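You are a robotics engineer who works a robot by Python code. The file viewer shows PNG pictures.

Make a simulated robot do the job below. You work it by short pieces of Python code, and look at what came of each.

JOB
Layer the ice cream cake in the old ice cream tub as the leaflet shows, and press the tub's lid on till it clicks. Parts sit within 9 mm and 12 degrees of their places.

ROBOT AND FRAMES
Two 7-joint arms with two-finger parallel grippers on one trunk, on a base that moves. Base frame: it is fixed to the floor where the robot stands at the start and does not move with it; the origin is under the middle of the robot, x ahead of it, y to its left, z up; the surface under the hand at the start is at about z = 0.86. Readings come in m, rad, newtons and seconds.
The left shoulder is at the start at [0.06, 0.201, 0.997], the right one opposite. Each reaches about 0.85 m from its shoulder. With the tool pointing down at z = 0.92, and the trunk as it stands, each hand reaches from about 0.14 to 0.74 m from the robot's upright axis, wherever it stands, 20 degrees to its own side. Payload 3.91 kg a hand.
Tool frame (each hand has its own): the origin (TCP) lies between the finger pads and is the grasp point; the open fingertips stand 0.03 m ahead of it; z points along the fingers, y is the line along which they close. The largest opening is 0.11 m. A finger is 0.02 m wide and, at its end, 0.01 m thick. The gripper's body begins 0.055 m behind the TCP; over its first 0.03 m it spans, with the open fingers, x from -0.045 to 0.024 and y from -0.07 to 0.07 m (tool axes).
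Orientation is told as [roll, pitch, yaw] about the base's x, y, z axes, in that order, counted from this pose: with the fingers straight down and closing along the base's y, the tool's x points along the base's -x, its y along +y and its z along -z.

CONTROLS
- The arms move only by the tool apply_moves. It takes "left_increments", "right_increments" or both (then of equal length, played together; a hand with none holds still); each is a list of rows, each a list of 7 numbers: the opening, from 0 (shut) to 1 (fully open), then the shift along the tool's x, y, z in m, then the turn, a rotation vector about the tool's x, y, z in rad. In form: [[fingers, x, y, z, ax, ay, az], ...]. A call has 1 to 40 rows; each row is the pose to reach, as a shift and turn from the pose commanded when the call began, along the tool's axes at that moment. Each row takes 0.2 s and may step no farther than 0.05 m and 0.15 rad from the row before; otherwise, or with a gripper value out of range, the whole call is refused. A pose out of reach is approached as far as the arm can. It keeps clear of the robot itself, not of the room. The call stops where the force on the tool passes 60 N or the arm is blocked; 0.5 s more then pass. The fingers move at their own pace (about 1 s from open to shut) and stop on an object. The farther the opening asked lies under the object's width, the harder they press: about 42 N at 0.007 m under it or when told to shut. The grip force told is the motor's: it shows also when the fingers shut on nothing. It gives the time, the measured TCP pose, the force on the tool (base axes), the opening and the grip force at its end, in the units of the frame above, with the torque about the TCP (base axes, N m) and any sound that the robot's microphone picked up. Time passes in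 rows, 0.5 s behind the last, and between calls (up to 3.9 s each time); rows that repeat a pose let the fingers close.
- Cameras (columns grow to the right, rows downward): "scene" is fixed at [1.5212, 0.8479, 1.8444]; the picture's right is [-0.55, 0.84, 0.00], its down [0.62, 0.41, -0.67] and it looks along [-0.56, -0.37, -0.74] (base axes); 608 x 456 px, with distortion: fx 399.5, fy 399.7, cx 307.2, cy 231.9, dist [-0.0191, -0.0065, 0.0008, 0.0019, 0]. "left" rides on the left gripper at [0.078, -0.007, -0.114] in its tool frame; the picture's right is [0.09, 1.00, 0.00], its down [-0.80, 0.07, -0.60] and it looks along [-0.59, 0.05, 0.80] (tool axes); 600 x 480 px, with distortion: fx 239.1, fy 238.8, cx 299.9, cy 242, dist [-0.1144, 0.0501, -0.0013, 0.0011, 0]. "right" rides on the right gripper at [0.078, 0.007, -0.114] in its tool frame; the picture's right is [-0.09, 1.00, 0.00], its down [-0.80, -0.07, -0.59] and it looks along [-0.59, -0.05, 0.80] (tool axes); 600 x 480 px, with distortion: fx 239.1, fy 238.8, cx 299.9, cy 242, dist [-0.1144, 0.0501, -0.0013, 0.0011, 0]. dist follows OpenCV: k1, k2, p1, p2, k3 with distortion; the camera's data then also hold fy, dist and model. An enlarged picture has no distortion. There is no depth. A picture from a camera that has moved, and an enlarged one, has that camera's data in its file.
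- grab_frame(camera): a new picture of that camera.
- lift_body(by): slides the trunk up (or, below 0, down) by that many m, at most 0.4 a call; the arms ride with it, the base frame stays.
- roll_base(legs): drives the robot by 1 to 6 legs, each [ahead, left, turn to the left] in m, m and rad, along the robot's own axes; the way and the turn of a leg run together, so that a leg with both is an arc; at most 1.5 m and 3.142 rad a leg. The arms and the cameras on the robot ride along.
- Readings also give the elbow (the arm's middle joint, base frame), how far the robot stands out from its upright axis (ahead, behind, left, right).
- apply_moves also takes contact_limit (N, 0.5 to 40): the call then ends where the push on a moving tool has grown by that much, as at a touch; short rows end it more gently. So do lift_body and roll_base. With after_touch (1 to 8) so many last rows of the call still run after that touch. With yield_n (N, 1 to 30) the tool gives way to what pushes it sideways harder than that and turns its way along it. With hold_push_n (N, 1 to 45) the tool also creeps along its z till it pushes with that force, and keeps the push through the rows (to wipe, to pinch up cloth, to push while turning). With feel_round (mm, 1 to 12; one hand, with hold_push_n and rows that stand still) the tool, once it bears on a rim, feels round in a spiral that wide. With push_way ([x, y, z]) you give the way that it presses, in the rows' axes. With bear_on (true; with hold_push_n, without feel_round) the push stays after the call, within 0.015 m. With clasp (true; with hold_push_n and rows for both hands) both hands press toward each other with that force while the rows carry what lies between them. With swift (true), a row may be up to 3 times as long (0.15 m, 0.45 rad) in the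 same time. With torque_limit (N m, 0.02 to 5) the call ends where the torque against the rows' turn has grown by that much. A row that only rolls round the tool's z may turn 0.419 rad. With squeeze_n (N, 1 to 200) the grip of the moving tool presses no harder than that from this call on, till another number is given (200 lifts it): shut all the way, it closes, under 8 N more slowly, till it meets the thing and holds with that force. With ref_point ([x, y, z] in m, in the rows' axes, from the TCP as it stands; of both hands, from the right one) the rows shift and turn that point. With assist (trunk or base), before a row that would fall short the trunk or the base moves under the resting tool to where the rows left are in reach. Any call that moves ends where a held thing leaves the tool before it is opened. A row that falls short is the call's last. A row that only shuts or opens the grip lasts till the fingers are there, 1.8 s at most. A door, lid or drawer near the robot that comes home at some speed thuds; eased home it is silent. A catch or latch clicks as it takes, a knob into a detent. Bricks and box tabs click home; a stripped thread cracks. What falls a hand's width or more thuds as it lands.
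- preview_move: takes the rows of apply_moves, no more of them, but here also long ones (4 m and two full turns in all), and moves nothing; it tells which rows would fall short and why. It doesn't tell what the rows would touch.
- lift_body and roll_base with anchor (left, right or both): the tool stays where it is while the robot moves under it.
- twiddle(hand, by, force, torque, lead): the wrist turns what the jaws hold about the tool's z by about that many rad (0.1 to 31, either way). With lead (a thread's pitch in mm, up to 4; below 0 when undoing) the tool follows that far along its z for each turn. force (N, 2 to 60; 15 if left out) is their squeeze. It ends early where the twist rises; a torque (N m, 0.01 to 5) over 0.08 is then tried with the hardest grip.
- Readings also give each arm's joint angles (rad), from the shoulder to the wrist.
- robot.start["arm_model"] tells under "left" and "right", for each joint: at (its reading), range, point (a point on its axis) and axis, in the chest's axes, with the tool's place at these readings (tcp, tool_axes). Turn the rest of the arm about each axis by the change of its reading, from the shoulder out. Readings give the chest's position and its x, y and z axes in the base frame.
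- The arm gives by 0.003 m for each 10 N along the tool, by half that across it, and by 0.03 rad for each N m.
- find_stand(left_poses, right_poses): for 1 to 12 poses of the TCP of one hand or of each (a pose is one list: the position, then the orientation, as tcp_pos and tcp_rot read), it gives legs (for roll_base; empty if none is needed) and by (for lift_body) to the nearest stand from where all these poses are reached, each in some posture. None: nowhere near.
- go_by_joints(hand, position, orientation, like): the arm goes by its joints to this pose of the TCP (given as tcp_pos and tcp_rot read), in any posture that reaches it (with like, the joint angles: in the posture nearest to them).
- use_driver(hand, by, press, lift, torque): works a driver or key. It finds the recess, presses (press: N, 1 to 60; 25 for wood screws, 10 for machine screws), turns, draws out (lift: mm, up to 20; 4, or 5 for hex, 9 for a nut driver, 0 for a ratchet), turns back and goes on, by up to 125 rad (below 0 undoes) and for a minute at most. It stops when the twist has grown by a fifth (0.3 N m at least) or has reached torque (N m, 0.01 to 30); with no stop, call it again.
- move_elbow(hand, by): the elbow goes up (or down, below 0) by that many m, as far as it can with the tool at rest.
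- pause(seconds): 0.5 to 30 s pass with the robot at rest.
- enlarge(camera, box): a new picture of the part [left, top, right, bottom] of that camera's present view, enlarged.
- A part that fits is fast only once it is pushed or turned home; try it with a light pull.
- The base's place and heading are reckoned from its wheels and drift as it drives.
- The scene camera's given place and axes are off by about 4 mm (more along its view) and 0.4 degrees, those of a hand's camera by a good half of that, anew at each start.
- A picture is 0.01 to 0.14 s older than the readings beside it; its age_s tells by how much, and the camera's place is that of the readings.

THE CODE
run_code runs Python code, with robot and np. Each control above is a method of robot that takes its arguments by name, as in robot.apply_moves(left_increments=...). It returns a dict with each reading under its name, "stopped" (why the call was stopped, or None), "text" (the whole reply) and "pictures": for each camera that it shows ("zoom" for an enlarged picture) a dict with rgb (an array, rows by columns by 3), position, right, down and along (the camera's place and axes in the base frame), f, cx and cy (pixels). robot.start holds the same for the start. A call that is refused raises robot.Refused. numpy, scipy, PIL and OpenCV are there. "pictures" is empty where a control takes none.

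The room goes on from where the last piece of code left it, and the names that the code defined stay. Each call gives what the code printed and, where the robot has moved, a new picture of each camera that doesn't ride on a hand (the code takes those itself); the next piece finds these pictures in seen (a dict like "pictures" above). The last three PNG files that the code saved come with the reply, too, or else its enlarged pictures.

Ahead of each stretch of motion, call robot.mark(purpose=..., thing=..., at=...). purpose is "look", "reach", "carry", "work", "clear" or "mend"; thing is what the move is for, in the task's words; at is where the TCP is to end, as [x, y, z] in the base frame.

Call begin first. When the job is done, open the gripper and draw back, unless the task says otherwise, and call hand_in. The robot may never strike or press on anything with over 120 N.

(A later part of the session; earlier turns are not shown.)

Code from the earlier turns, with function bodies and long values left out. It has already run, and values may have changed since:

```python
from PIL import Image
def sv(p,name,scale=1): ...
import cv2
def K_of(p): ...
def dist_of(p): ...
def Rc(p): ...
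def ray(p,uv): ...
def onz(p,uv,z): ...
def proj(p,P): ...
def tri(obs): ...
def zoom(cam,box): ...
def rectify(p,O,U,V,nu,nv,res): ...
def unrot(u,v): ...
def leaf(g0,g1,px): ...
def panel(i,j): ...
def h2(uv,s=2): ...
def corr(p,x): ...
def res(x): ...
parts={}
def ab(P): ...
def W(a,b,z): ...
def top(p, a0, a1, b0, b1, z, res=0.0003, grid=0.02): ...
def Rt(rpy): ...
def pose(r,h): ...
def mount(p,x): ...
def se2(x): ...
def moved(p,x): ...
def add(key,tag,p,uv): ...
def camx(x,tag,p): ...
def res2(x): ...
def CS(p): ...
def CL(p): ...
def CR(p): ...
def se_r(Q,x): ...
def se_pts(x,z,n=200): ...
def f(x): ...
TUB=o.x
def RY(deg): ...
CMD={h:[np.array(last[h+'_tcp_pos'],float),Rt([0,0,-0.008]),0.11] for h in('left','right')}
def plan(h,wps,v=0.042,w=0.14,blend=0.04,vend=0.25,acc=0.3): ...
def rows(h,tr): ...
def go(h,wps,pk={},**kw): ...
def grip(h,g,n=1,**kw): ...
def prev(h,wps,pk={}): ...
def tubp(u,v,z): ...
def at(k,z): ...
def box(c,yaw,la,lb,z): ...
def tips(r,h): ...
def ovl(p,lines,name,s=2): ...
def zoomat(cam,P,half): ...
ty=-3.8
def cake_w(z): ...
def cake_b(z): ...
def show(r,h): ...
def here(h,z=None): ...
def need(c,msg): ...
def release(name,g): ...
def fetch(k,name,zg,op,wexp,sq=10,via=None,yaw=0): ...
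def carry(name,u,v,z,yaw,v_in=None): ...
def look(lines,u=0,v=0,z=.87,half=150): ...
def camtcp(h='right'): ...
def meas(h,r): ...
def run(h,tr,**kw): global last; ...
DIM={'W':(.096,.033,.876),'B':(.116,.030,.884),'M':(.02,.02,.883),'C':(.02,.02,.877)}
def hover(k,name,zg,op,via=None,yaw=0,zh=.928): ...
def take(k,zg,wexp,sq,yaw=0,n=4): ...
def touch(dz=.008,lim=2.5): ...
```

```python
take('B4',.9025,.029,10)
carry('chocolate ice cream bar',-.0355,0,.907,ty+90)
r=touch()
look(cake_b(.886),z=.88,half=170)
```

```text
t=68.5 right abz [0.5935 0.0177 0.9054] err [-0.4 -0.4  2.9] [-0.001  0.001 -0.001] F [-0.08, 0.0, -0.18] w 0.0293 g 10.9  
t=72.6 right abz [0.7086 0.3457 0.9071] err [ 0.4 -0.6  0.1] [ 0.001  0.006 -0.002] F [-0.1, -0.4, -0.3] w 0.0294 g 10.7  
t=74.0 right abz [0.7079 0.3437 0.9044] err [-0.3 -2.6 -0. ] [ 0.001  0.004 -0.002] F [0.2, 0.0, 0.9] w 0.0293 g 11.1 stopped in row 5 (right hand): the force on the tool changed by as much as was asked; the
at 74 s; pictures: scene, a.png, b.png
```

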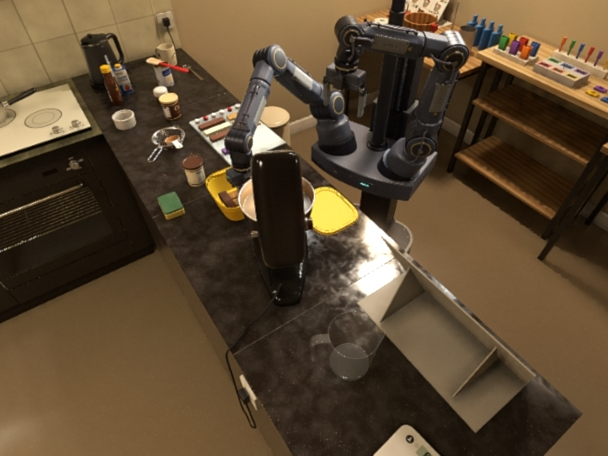

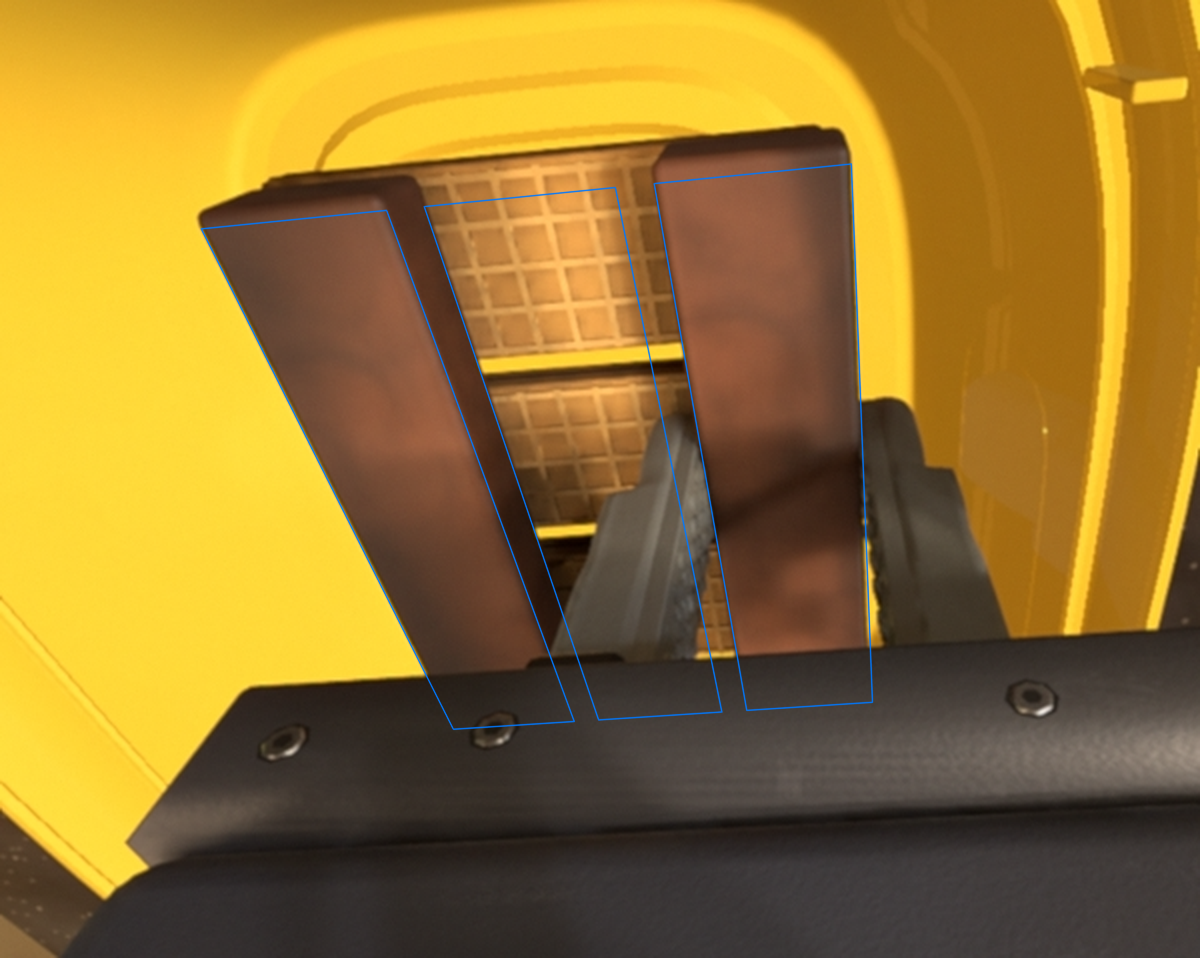

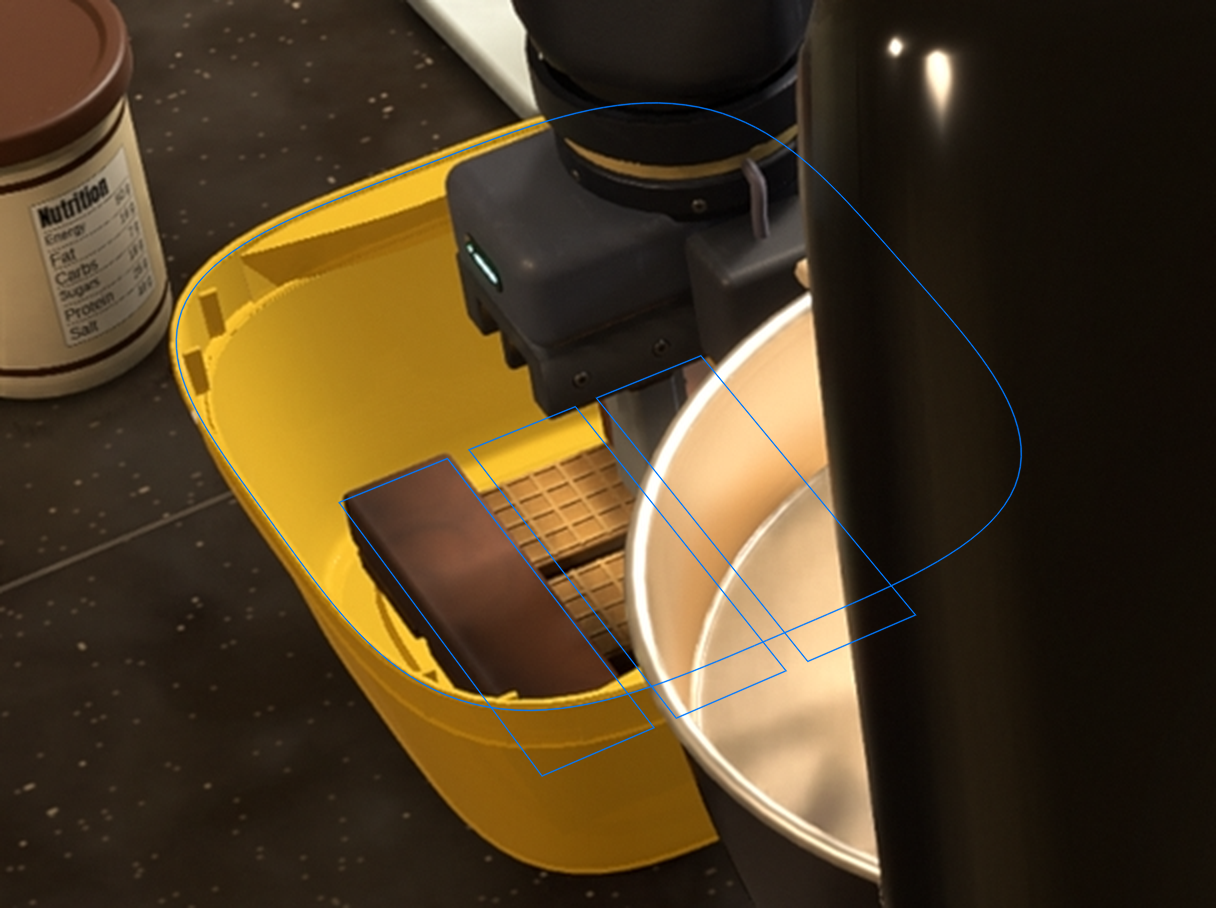

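```python
release('chocolate ice cream bar',.035)
hover('B2','vanilla ice cream bar',.907,.040)
```

```text
t=74.8 right abz [0.7076 0.3433 0.9045] err [-0.7 -2.9  0.8] [ 0.001  0.004 -0.002] F [0.27, 0.02, 0.33] w 0.0351 g 0.1  
t=79.0 right abz [ 0.5934 -0.0845  0.9276] err [ 0.1  1.4 -0.4] [-0.001  0.001  0.   ] F [-1.0, 0.6, -0.2] w 0.0404 g 0.0
at 79 s; pictures: scene, a.png, b.png
```

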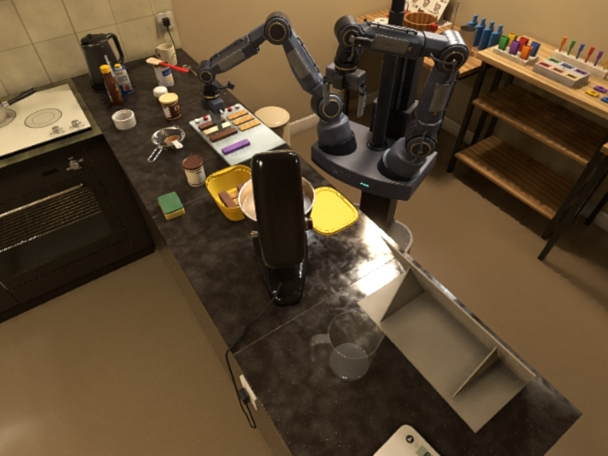

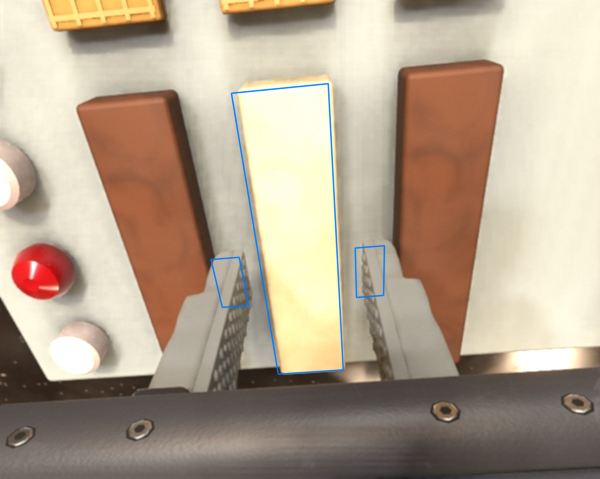

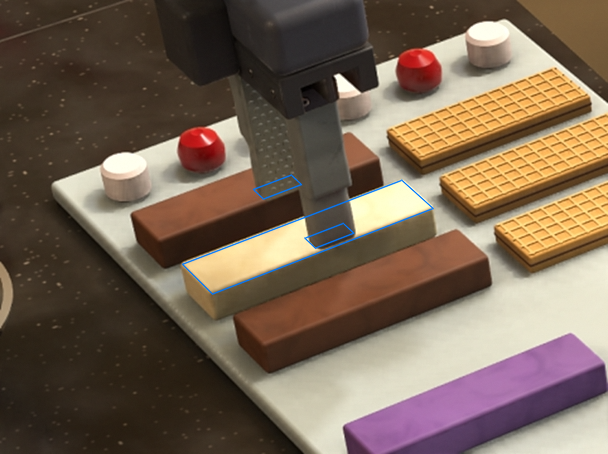

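```python
take('B2',.907,.029,8,n=5)
r=carry('vanilla ice cream bar',0,0,.920,ty+90)
need(abs(r['right_width']-.029)<.003,'lost')
r=touch(dz=.007,lim=2)
look(cake_b(.886),z=.88,half=170)
```

```text
t=82.2 right abz [ 0.5935 -0.0844  0.907 ] err [ 0.2  1.5 -0. ] [0.002 0.002 0.   ] F [0.12, 0.06, 0.04] w 0.0296 g 5.4  
t=86.3 right abz [0.7432 0.344  0.921 ] err [-0.4  0.   1. ] [ 0.004  0.001 -0.005] F [-0.4, 0.0, 0.6] w 0.0296 g 5.3  
t=87.3 right abz [0.7436 0.344  0.9211] err [ 0.  -0.   0.8] [ 0.002 -0.001 -0.005] F [-0.4, 0.8, 1.0] w 0.0296 g 5.4 stopped in row 3 (right hand): the force on the tool changed by as much as was asked; the
at 87 s; pictures: scene, a.png, b.png
```

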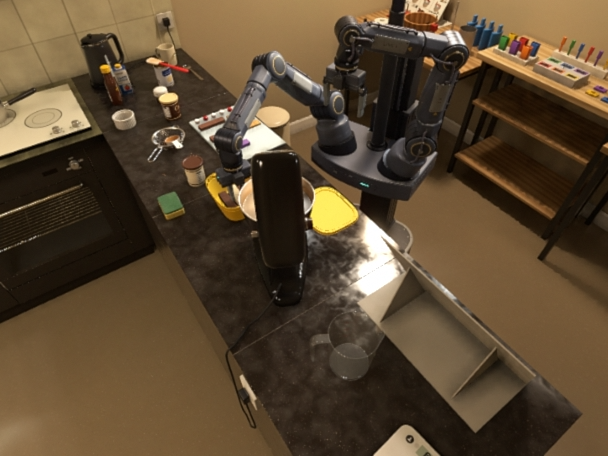

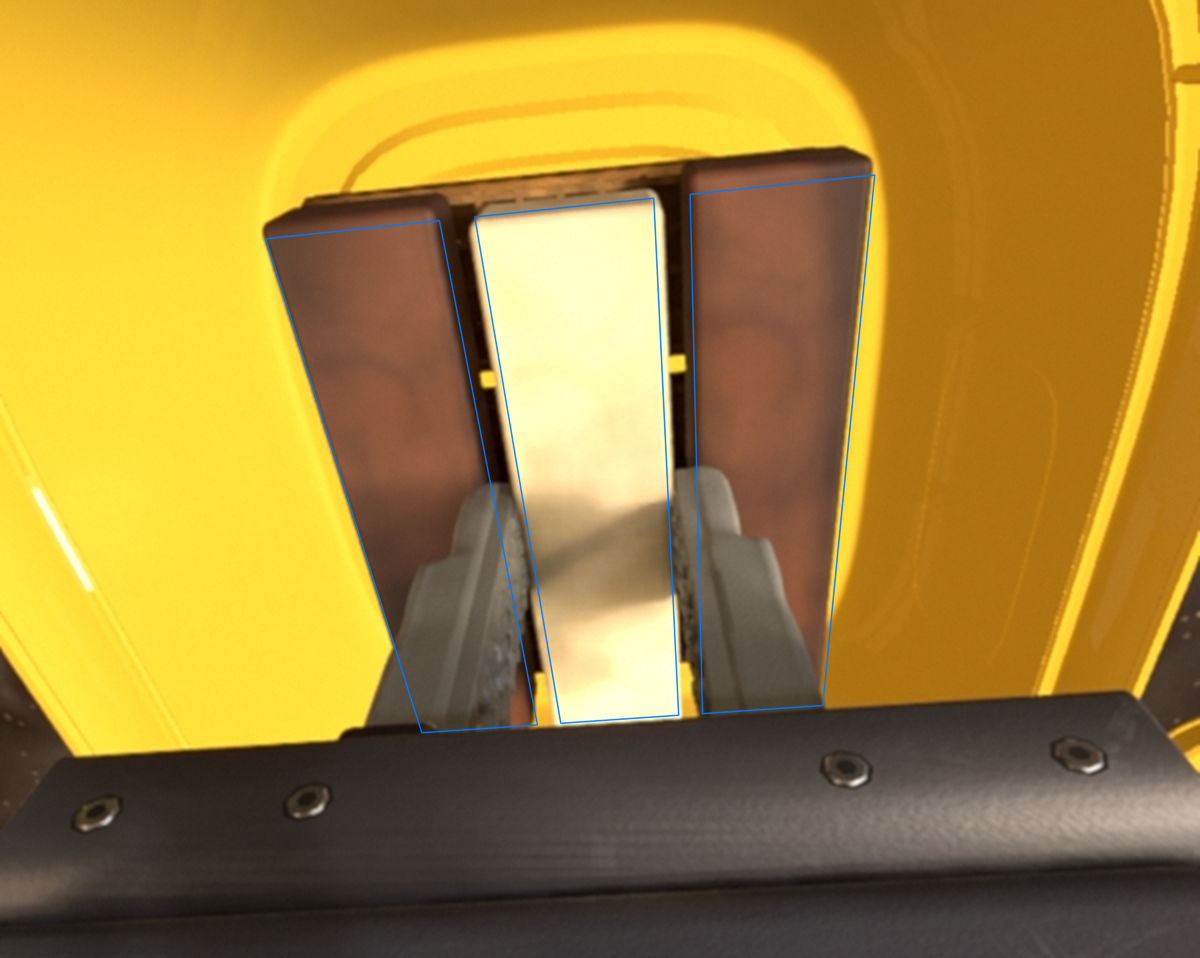

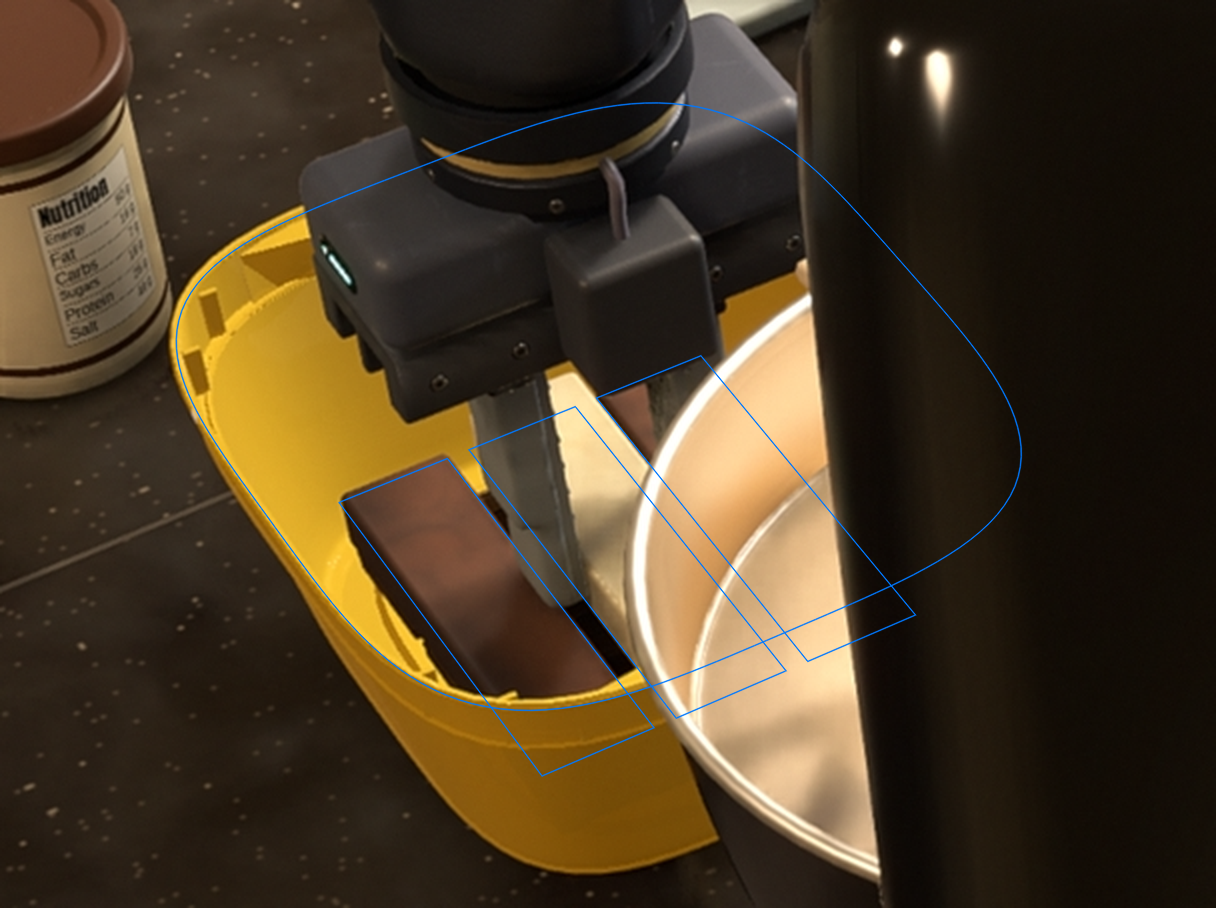

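```python
release('vanilla ice cream bar',.0335)
ovl(zoomat('right',W(*tubp(0,0,.88)),170),cake_b(.887),'c.png')
hover('W3','wafer',.901,.043,zh=.92)
```

```text
t=87.9 right abz [0.7437 0.3452 0.9205] err [0.1 1.2 0.9] [ 0.002  0.001 -0.005] F [-0.37, 0.06, 0.35] w 0.0337 g 0.0  
t=92.7 right abz [ 0.4668 -0.0338  0.9211] err [-0.6 -0.5  1.1] [ 0.    -0.005  0.004] F [-0.3, 0.0, -0.3] w 0.0426 g 0.1
at 93 s; pictures: scene, c.png, a.png, b.png
```

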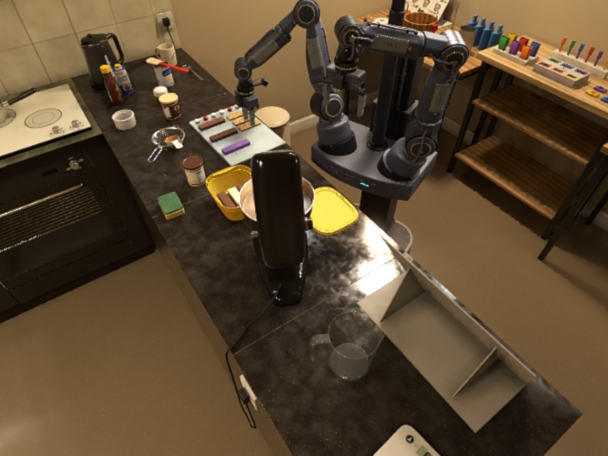

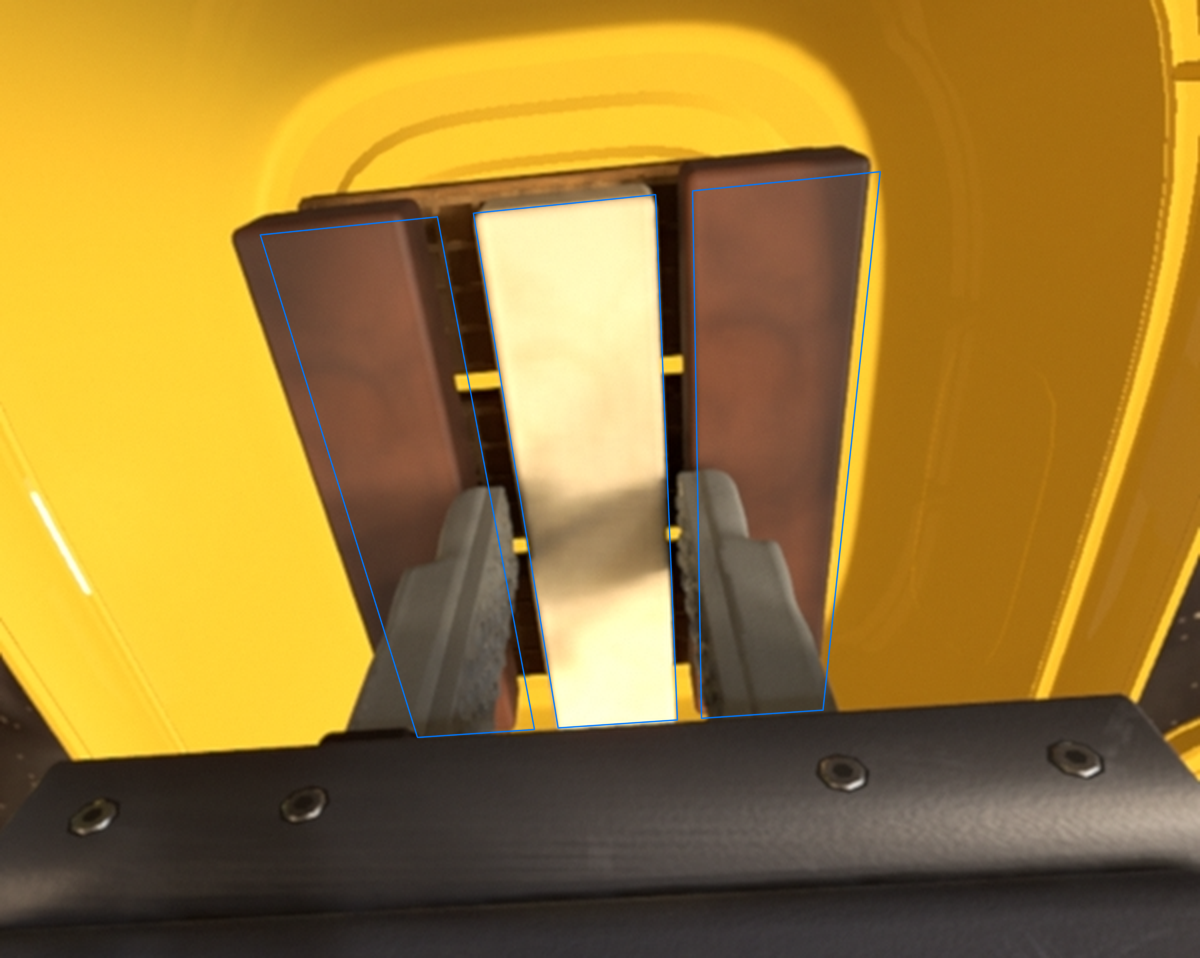

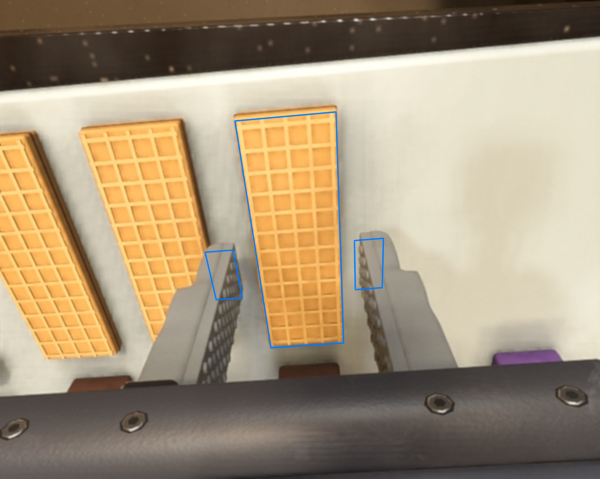

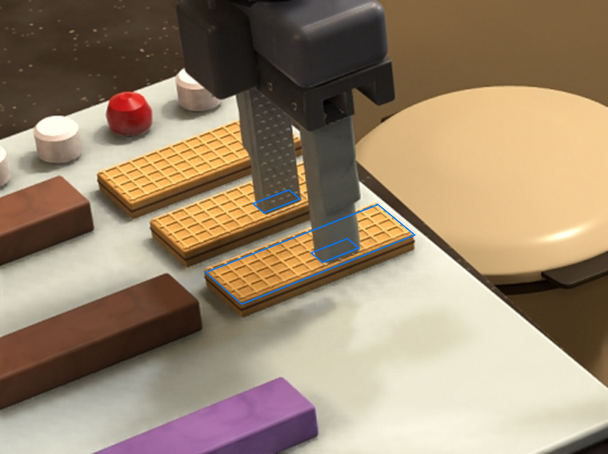

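```python
def tubtop(p,z,res=.0002,lines=[],half=(.1,.115)):
    U=W(*tubp(1,0,0))-W(*tubp(0,0,0));V=W(*tubp(0,1,0))-W(*tubp(0,0,0))
    nu=int(2*half[1]/res);nv=int(2*half[0]/res);O=W(*tubp(half[0],half[1],z))
    im=rectify(p,O,-V,-U,nu,nv,res).copy()
    for L in lines:
        q=np.c_[-(L-O)@V/res,-(L-O)@U/res];cv2.polylines(im,[np.round(q*16).astype(np.int32)],False,(0,120,255),1,cv2.LINE_AA,4)
    return im
zs=zoomat('scene',W(*tubp(0,0,.92)),42)
Image.fromarray(tubtop(zs,.887,lines=cake_b(.887))).save('a.png')
```

```text
at 93 s; pictures: a.png
```

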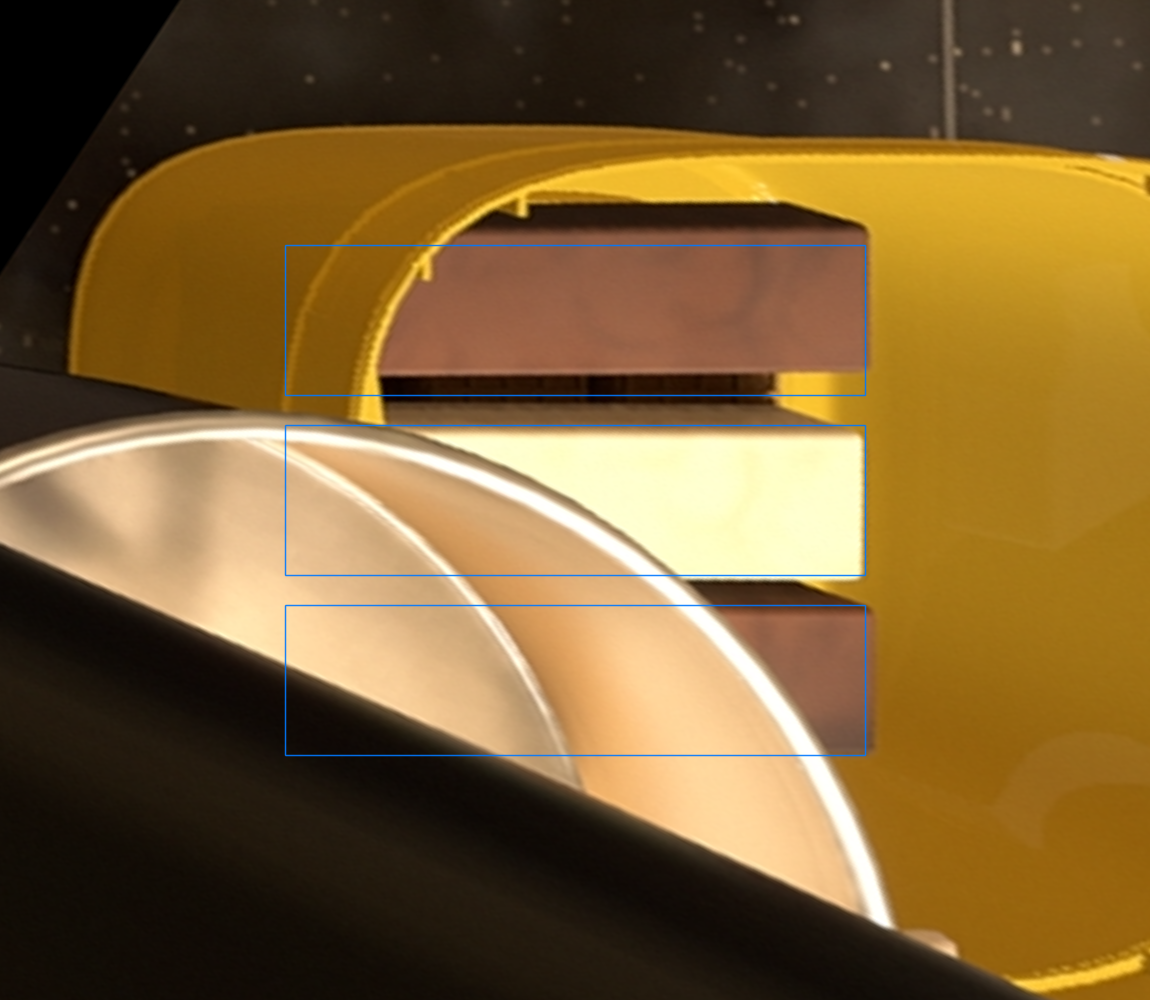

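```python
take('W3',.9008,.033,9,n=5)
carry('wafer',0,.0395,.924,ty,v_in=.015)
r=touch()
look(cake_w(.895),v=.01,z=.89,half=170)
```

```text
t=95.8 right abz [ 0.4697 -0.0329  0.9028] err [2.3 0.3 2. ] [ 0.    -0.002 -0.003] F [-0.32, 0.0, 1.47] w 0.0332 g 11.1  
t=100.2 right abz [0.7454 0.3839 0.9238] err [-0.8  0.4 -0.2] [-0.003 -0.001 -0.002] F [0.4, 0.1, -0.3] w 0.0332 g 11.3  
t=101.4 right abz [0.7456 0.3847 0.9233] err [-0.5  1.2 -0. ] [-0.002 -0.001 -0.001] F [-0.1, 0.1, 0.0] w 0.0332 g 11.1 stopped in row 3 (right hand): the force on the tool changed by as much as was asked; the
at 101 s; pictures: scene, a.png, b.png
```

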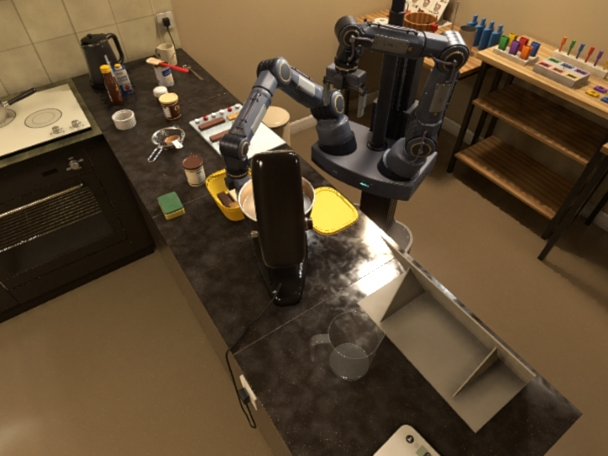

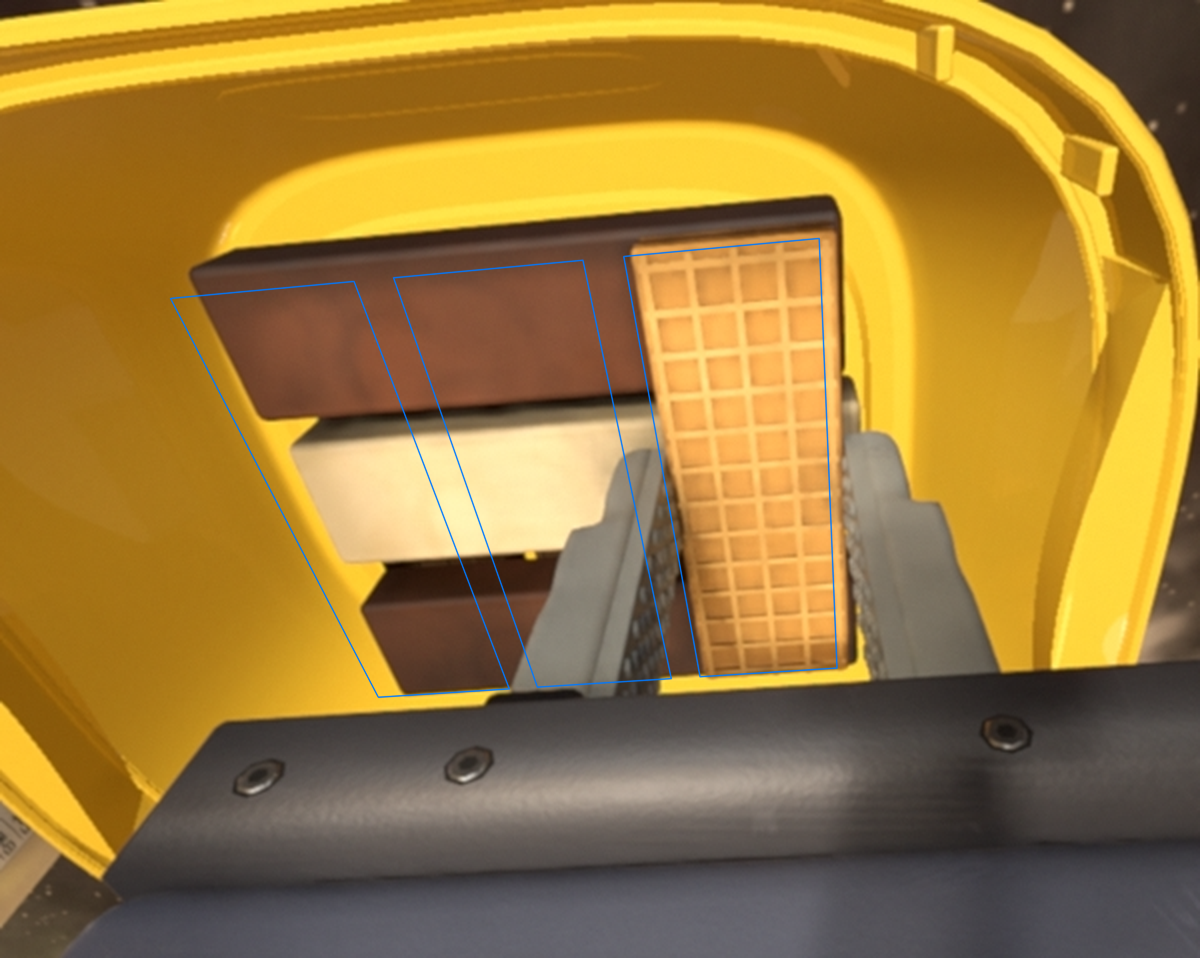

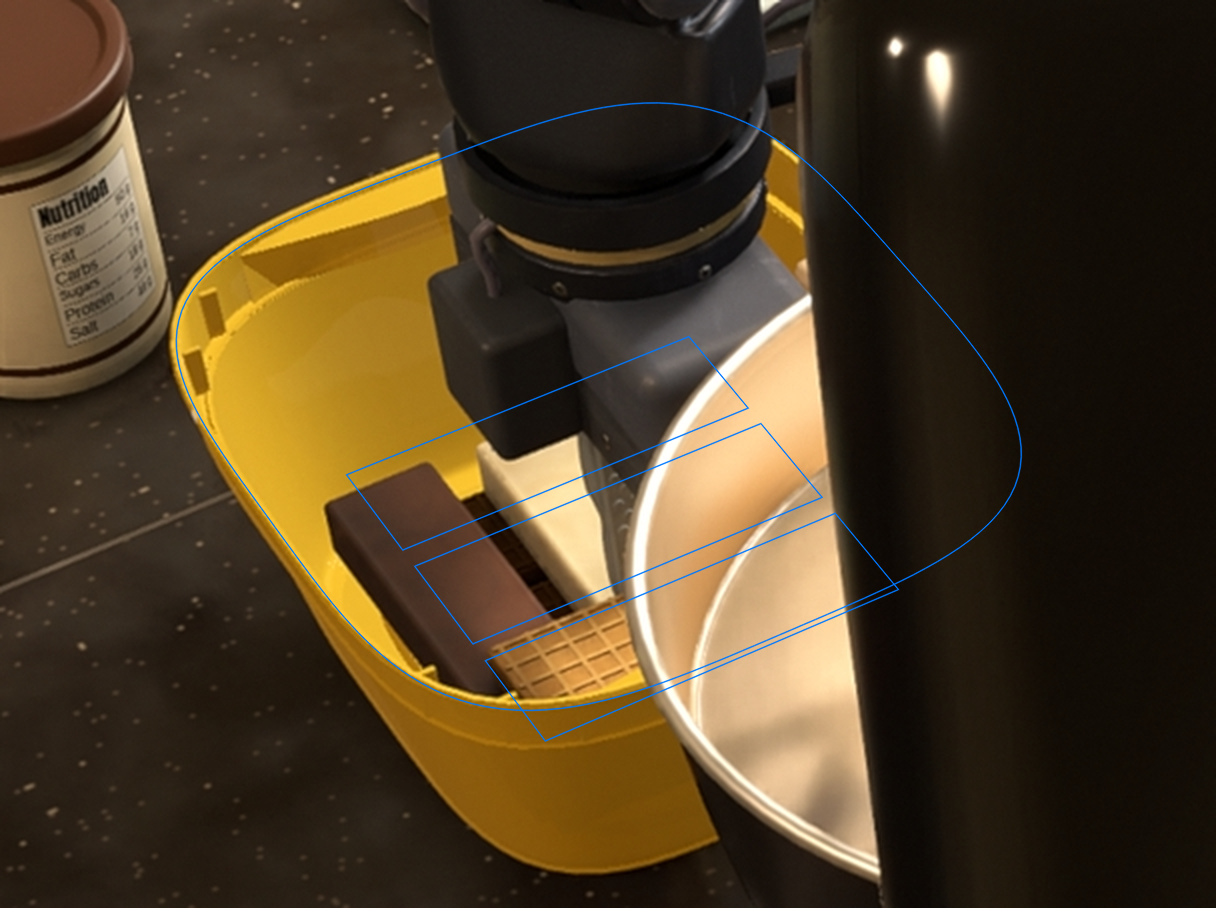

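```python
def release(name,g,dz=0):
    robot.mark(purpose='clear',thing=name,at=W(*here('right',1.02)).tolist())
    if dz==0: r=grip('right',g)
    else: r=run('right',[(CMD['right'][0]+[0,0,dz],CMD['right'][1],g)]*2)
    need(r['right_grasp_force']<2,'not open');return r
release('wafer',.039,dz=.001)
hover('W2','wafer',.9015,.043,zh=.92,via=tubp(0,.005,1.02))
```

```text
t=102.9 right abz [0.7445 0.3834 0.9234] err [-1.6 -0.1 -0.2] [-0.002 -0.    -0.001] F [0.0, 0.0, 0.3] w 0.0392 g 0.0  
t=107.9 right abz [ 0.4668 -0.0844  0.9191] err [-0.4  1.2 -0.9] [0.002 0.003 0.   ] F [0.2, -0.9, -0.4] w 0.0432 g 0.1
at 108 s; pictures: scene, a.png, b.png
```

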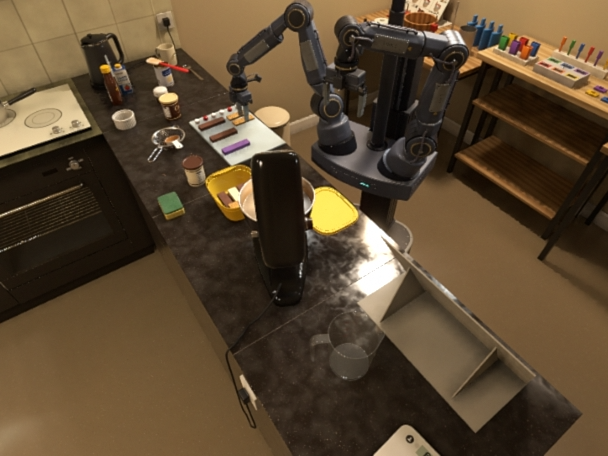

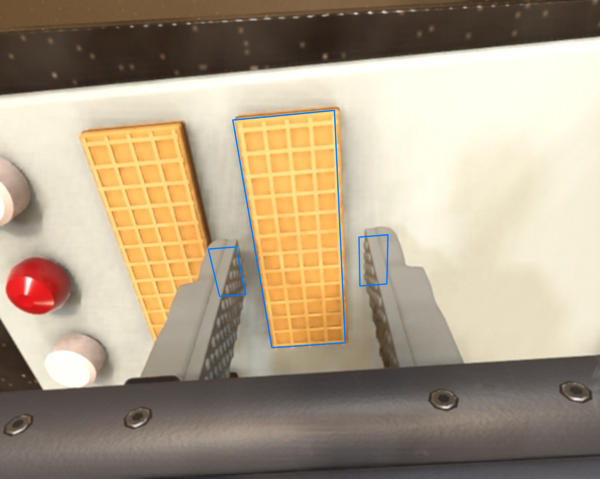

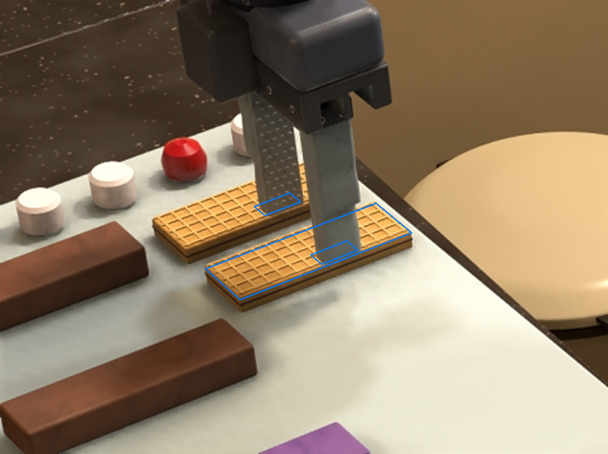

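```python
take('W2',.902,.033,9,n=5)
carry('wafer',0,-.0395,.925,ty)
r=touch()
look(cake_w(.896),v=-.01,z=.89,half=170)
```

```text
t=110.8 right abz [ 0.4682 -0.0854  0.9016] err [ 1.1  0.1 -0.4] [-0.001  0.003  0.   ] F [0.05, 0.15, 0.04] w 0.0335 g 10.7  
t=115.0 right abz [0.7409 0.3027 0.9253] err [-0.1 -1.9  0.3] [-0.004  0.001  0.   ] F [0.8, 0.0, 0.7] w 0.0335 g 10.7  
t=116.5 right abz [0.7405 0.3046 0.9232] err [-0.5  0.3 -0. ] [-0.004  0.001  0.   ] F [0.7, 0.4, 0.2] w 0.0335 g 11.1 stopped in row 5 (right hand): the force on the tool changed by as much as was asked; the
at 116 s; pictures: scene, a.png, b.png
```

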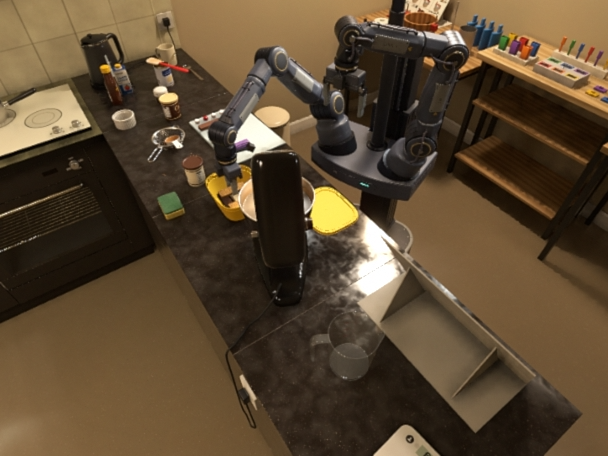

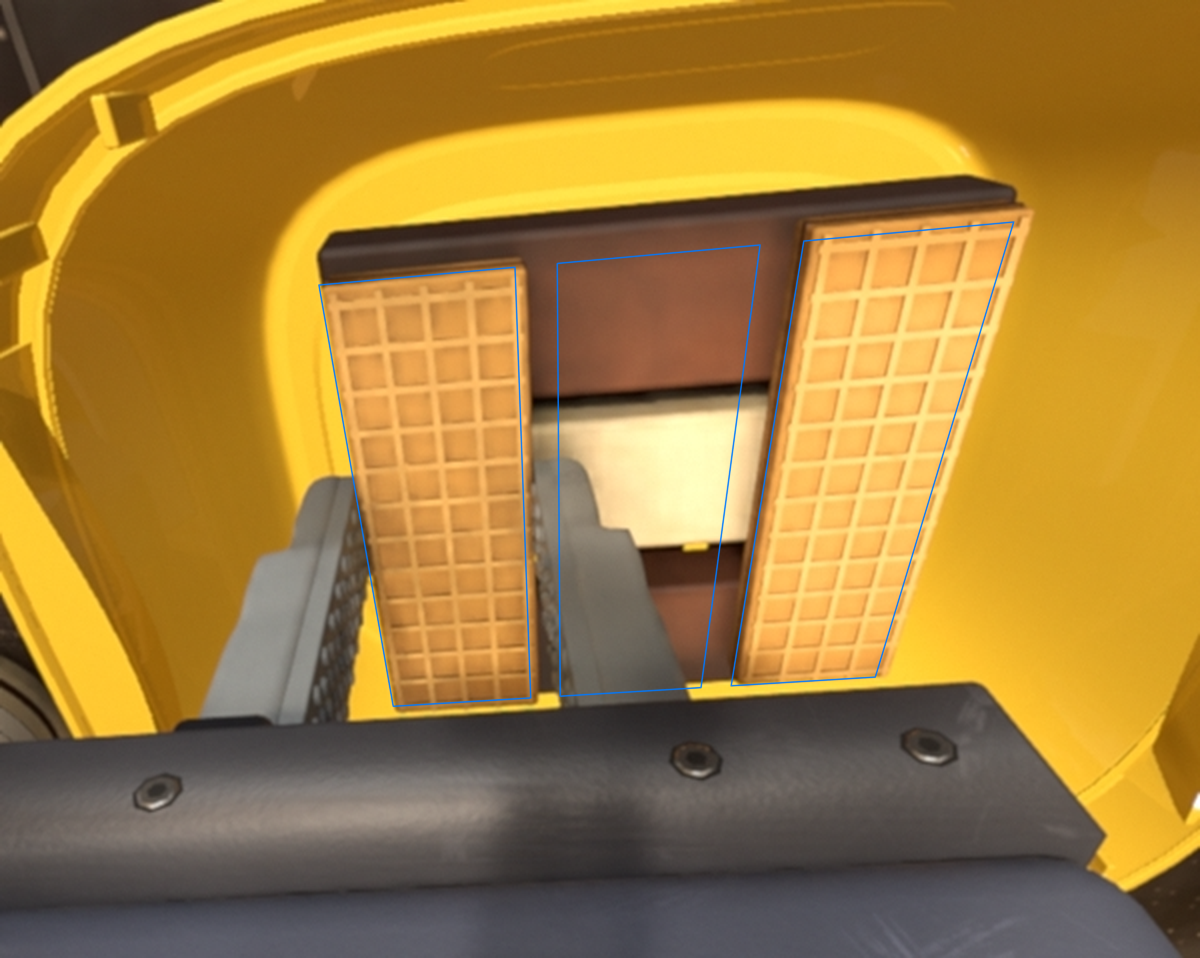

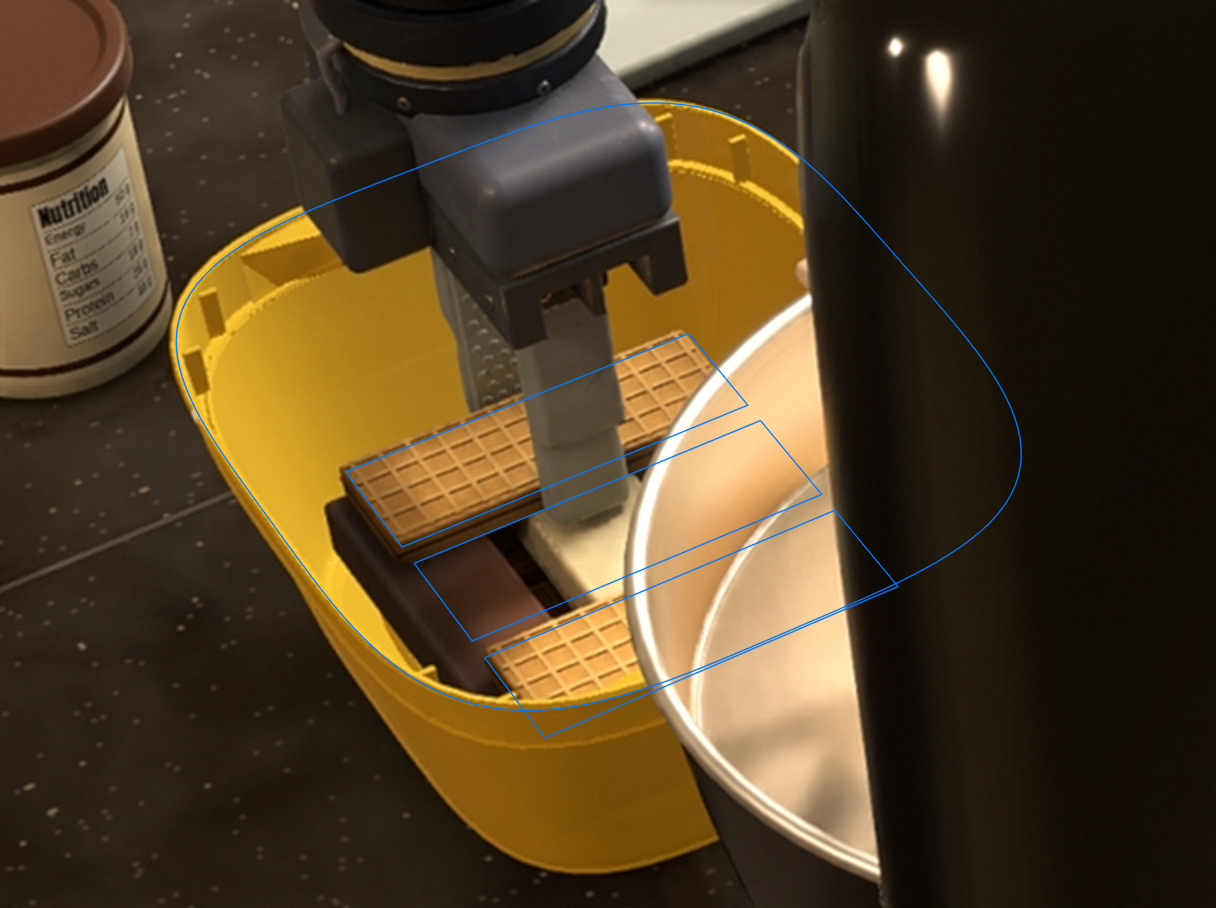

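```python
prev('right',[(here('right',1.02),None,None),(at('W1',.99),90,.106),(at('W1',.9),90,None)])
release('wafer',.039)
hover('W1','wafer',.902,.106,zh=.924,yaw=90)
```

```text
20 every row is in reach
t=117.2 right abz [0.7406 0.305  0.9224] err [-0.3  0.7 -0.1] [-0.004  0.001  0.   ] F [0.11, -0.14, -0.08] w 0.0394 g 0.1  
t=121.4 right abz [ 0.4709 -0.139   0.922 ] err [ 3.8 -1.3 -2. ] [ 0.004 -0.004 -0.001] F [0.2, -0.4, 0.3] w 0.1066 g 0.0
at 121 s; pictures: scene, a.png, b.png
```

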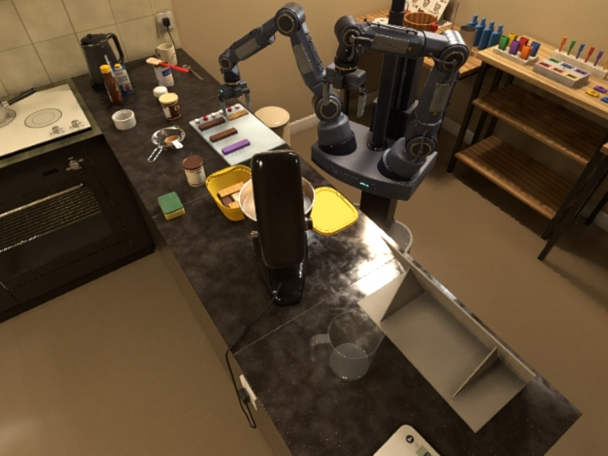

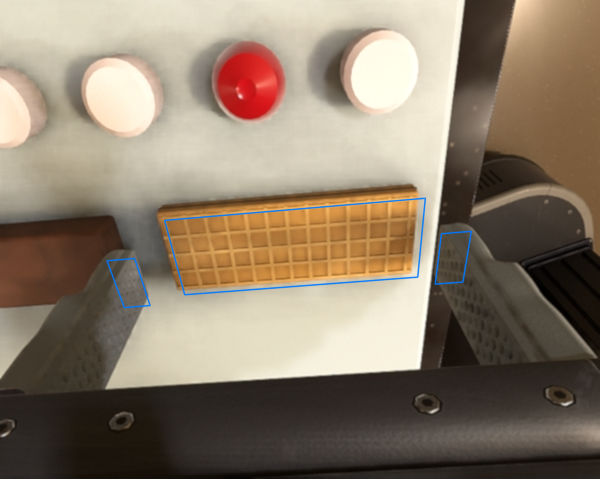

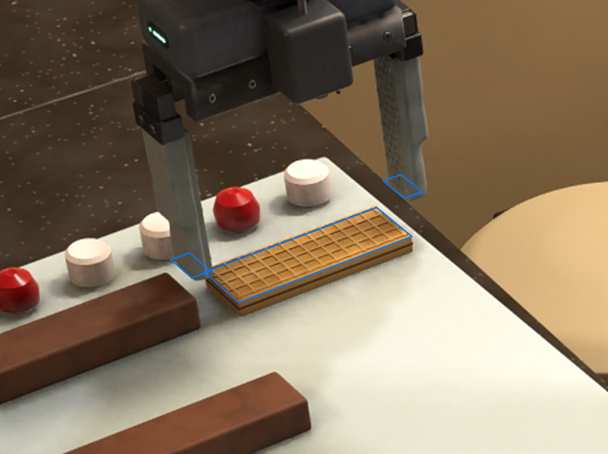

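```python
r=go('right',[(here('right',.9017),None,None)],contact_limit=4)
need(not r['stopped'] or here('right')[2]<.904,'touch')
r=grip('right',0.0,squeeze_n=9)
need(abs(r['right_width']-.096)<.004,'w')
r=carry('wafer',0,0.0005,.927,ty+90)
r=touch()
look(cake_w(.896),v=0,z=.89,half=170)
```

```text
t=122.6 right abz [ 0.4692 -0.1394  0.9012] err [ 1.5 -1.4 -0.5] [ 0.005 -0.001 -0.001] F [0.3, 0.4, -0.1] w 0.1066 g 0.0  
t=124.0 right abz [ 0.4693 -0.1396  0.9012] err [ 1.4 -1.4 -0.4] [ 0.001 -0.005 -0.002] F [-0.02, -0.05, -0.12] w 0.0955 g 9.2  
t=128.7 right abz [0.7431 0.3466 0.9255] err [-0.6  2.1 -1.5] [-0.002 -0.003 -0.001] F [-0.3, 0.5, -0.6] w 0.0955 g 8.6  
t=130.1 right abz [0.7433 0.3455 0.9224] err [-0.2  0.7 -0. ] [-0.002 -0.003 -0.001] F [0.1, 0.1, 1.3] w 0.0955 g 9.1 stopped in row 5 (right hand): the force on the tool changed by as much as was asked; the
at 130 s; pictures: scene, a.png, b.png
```

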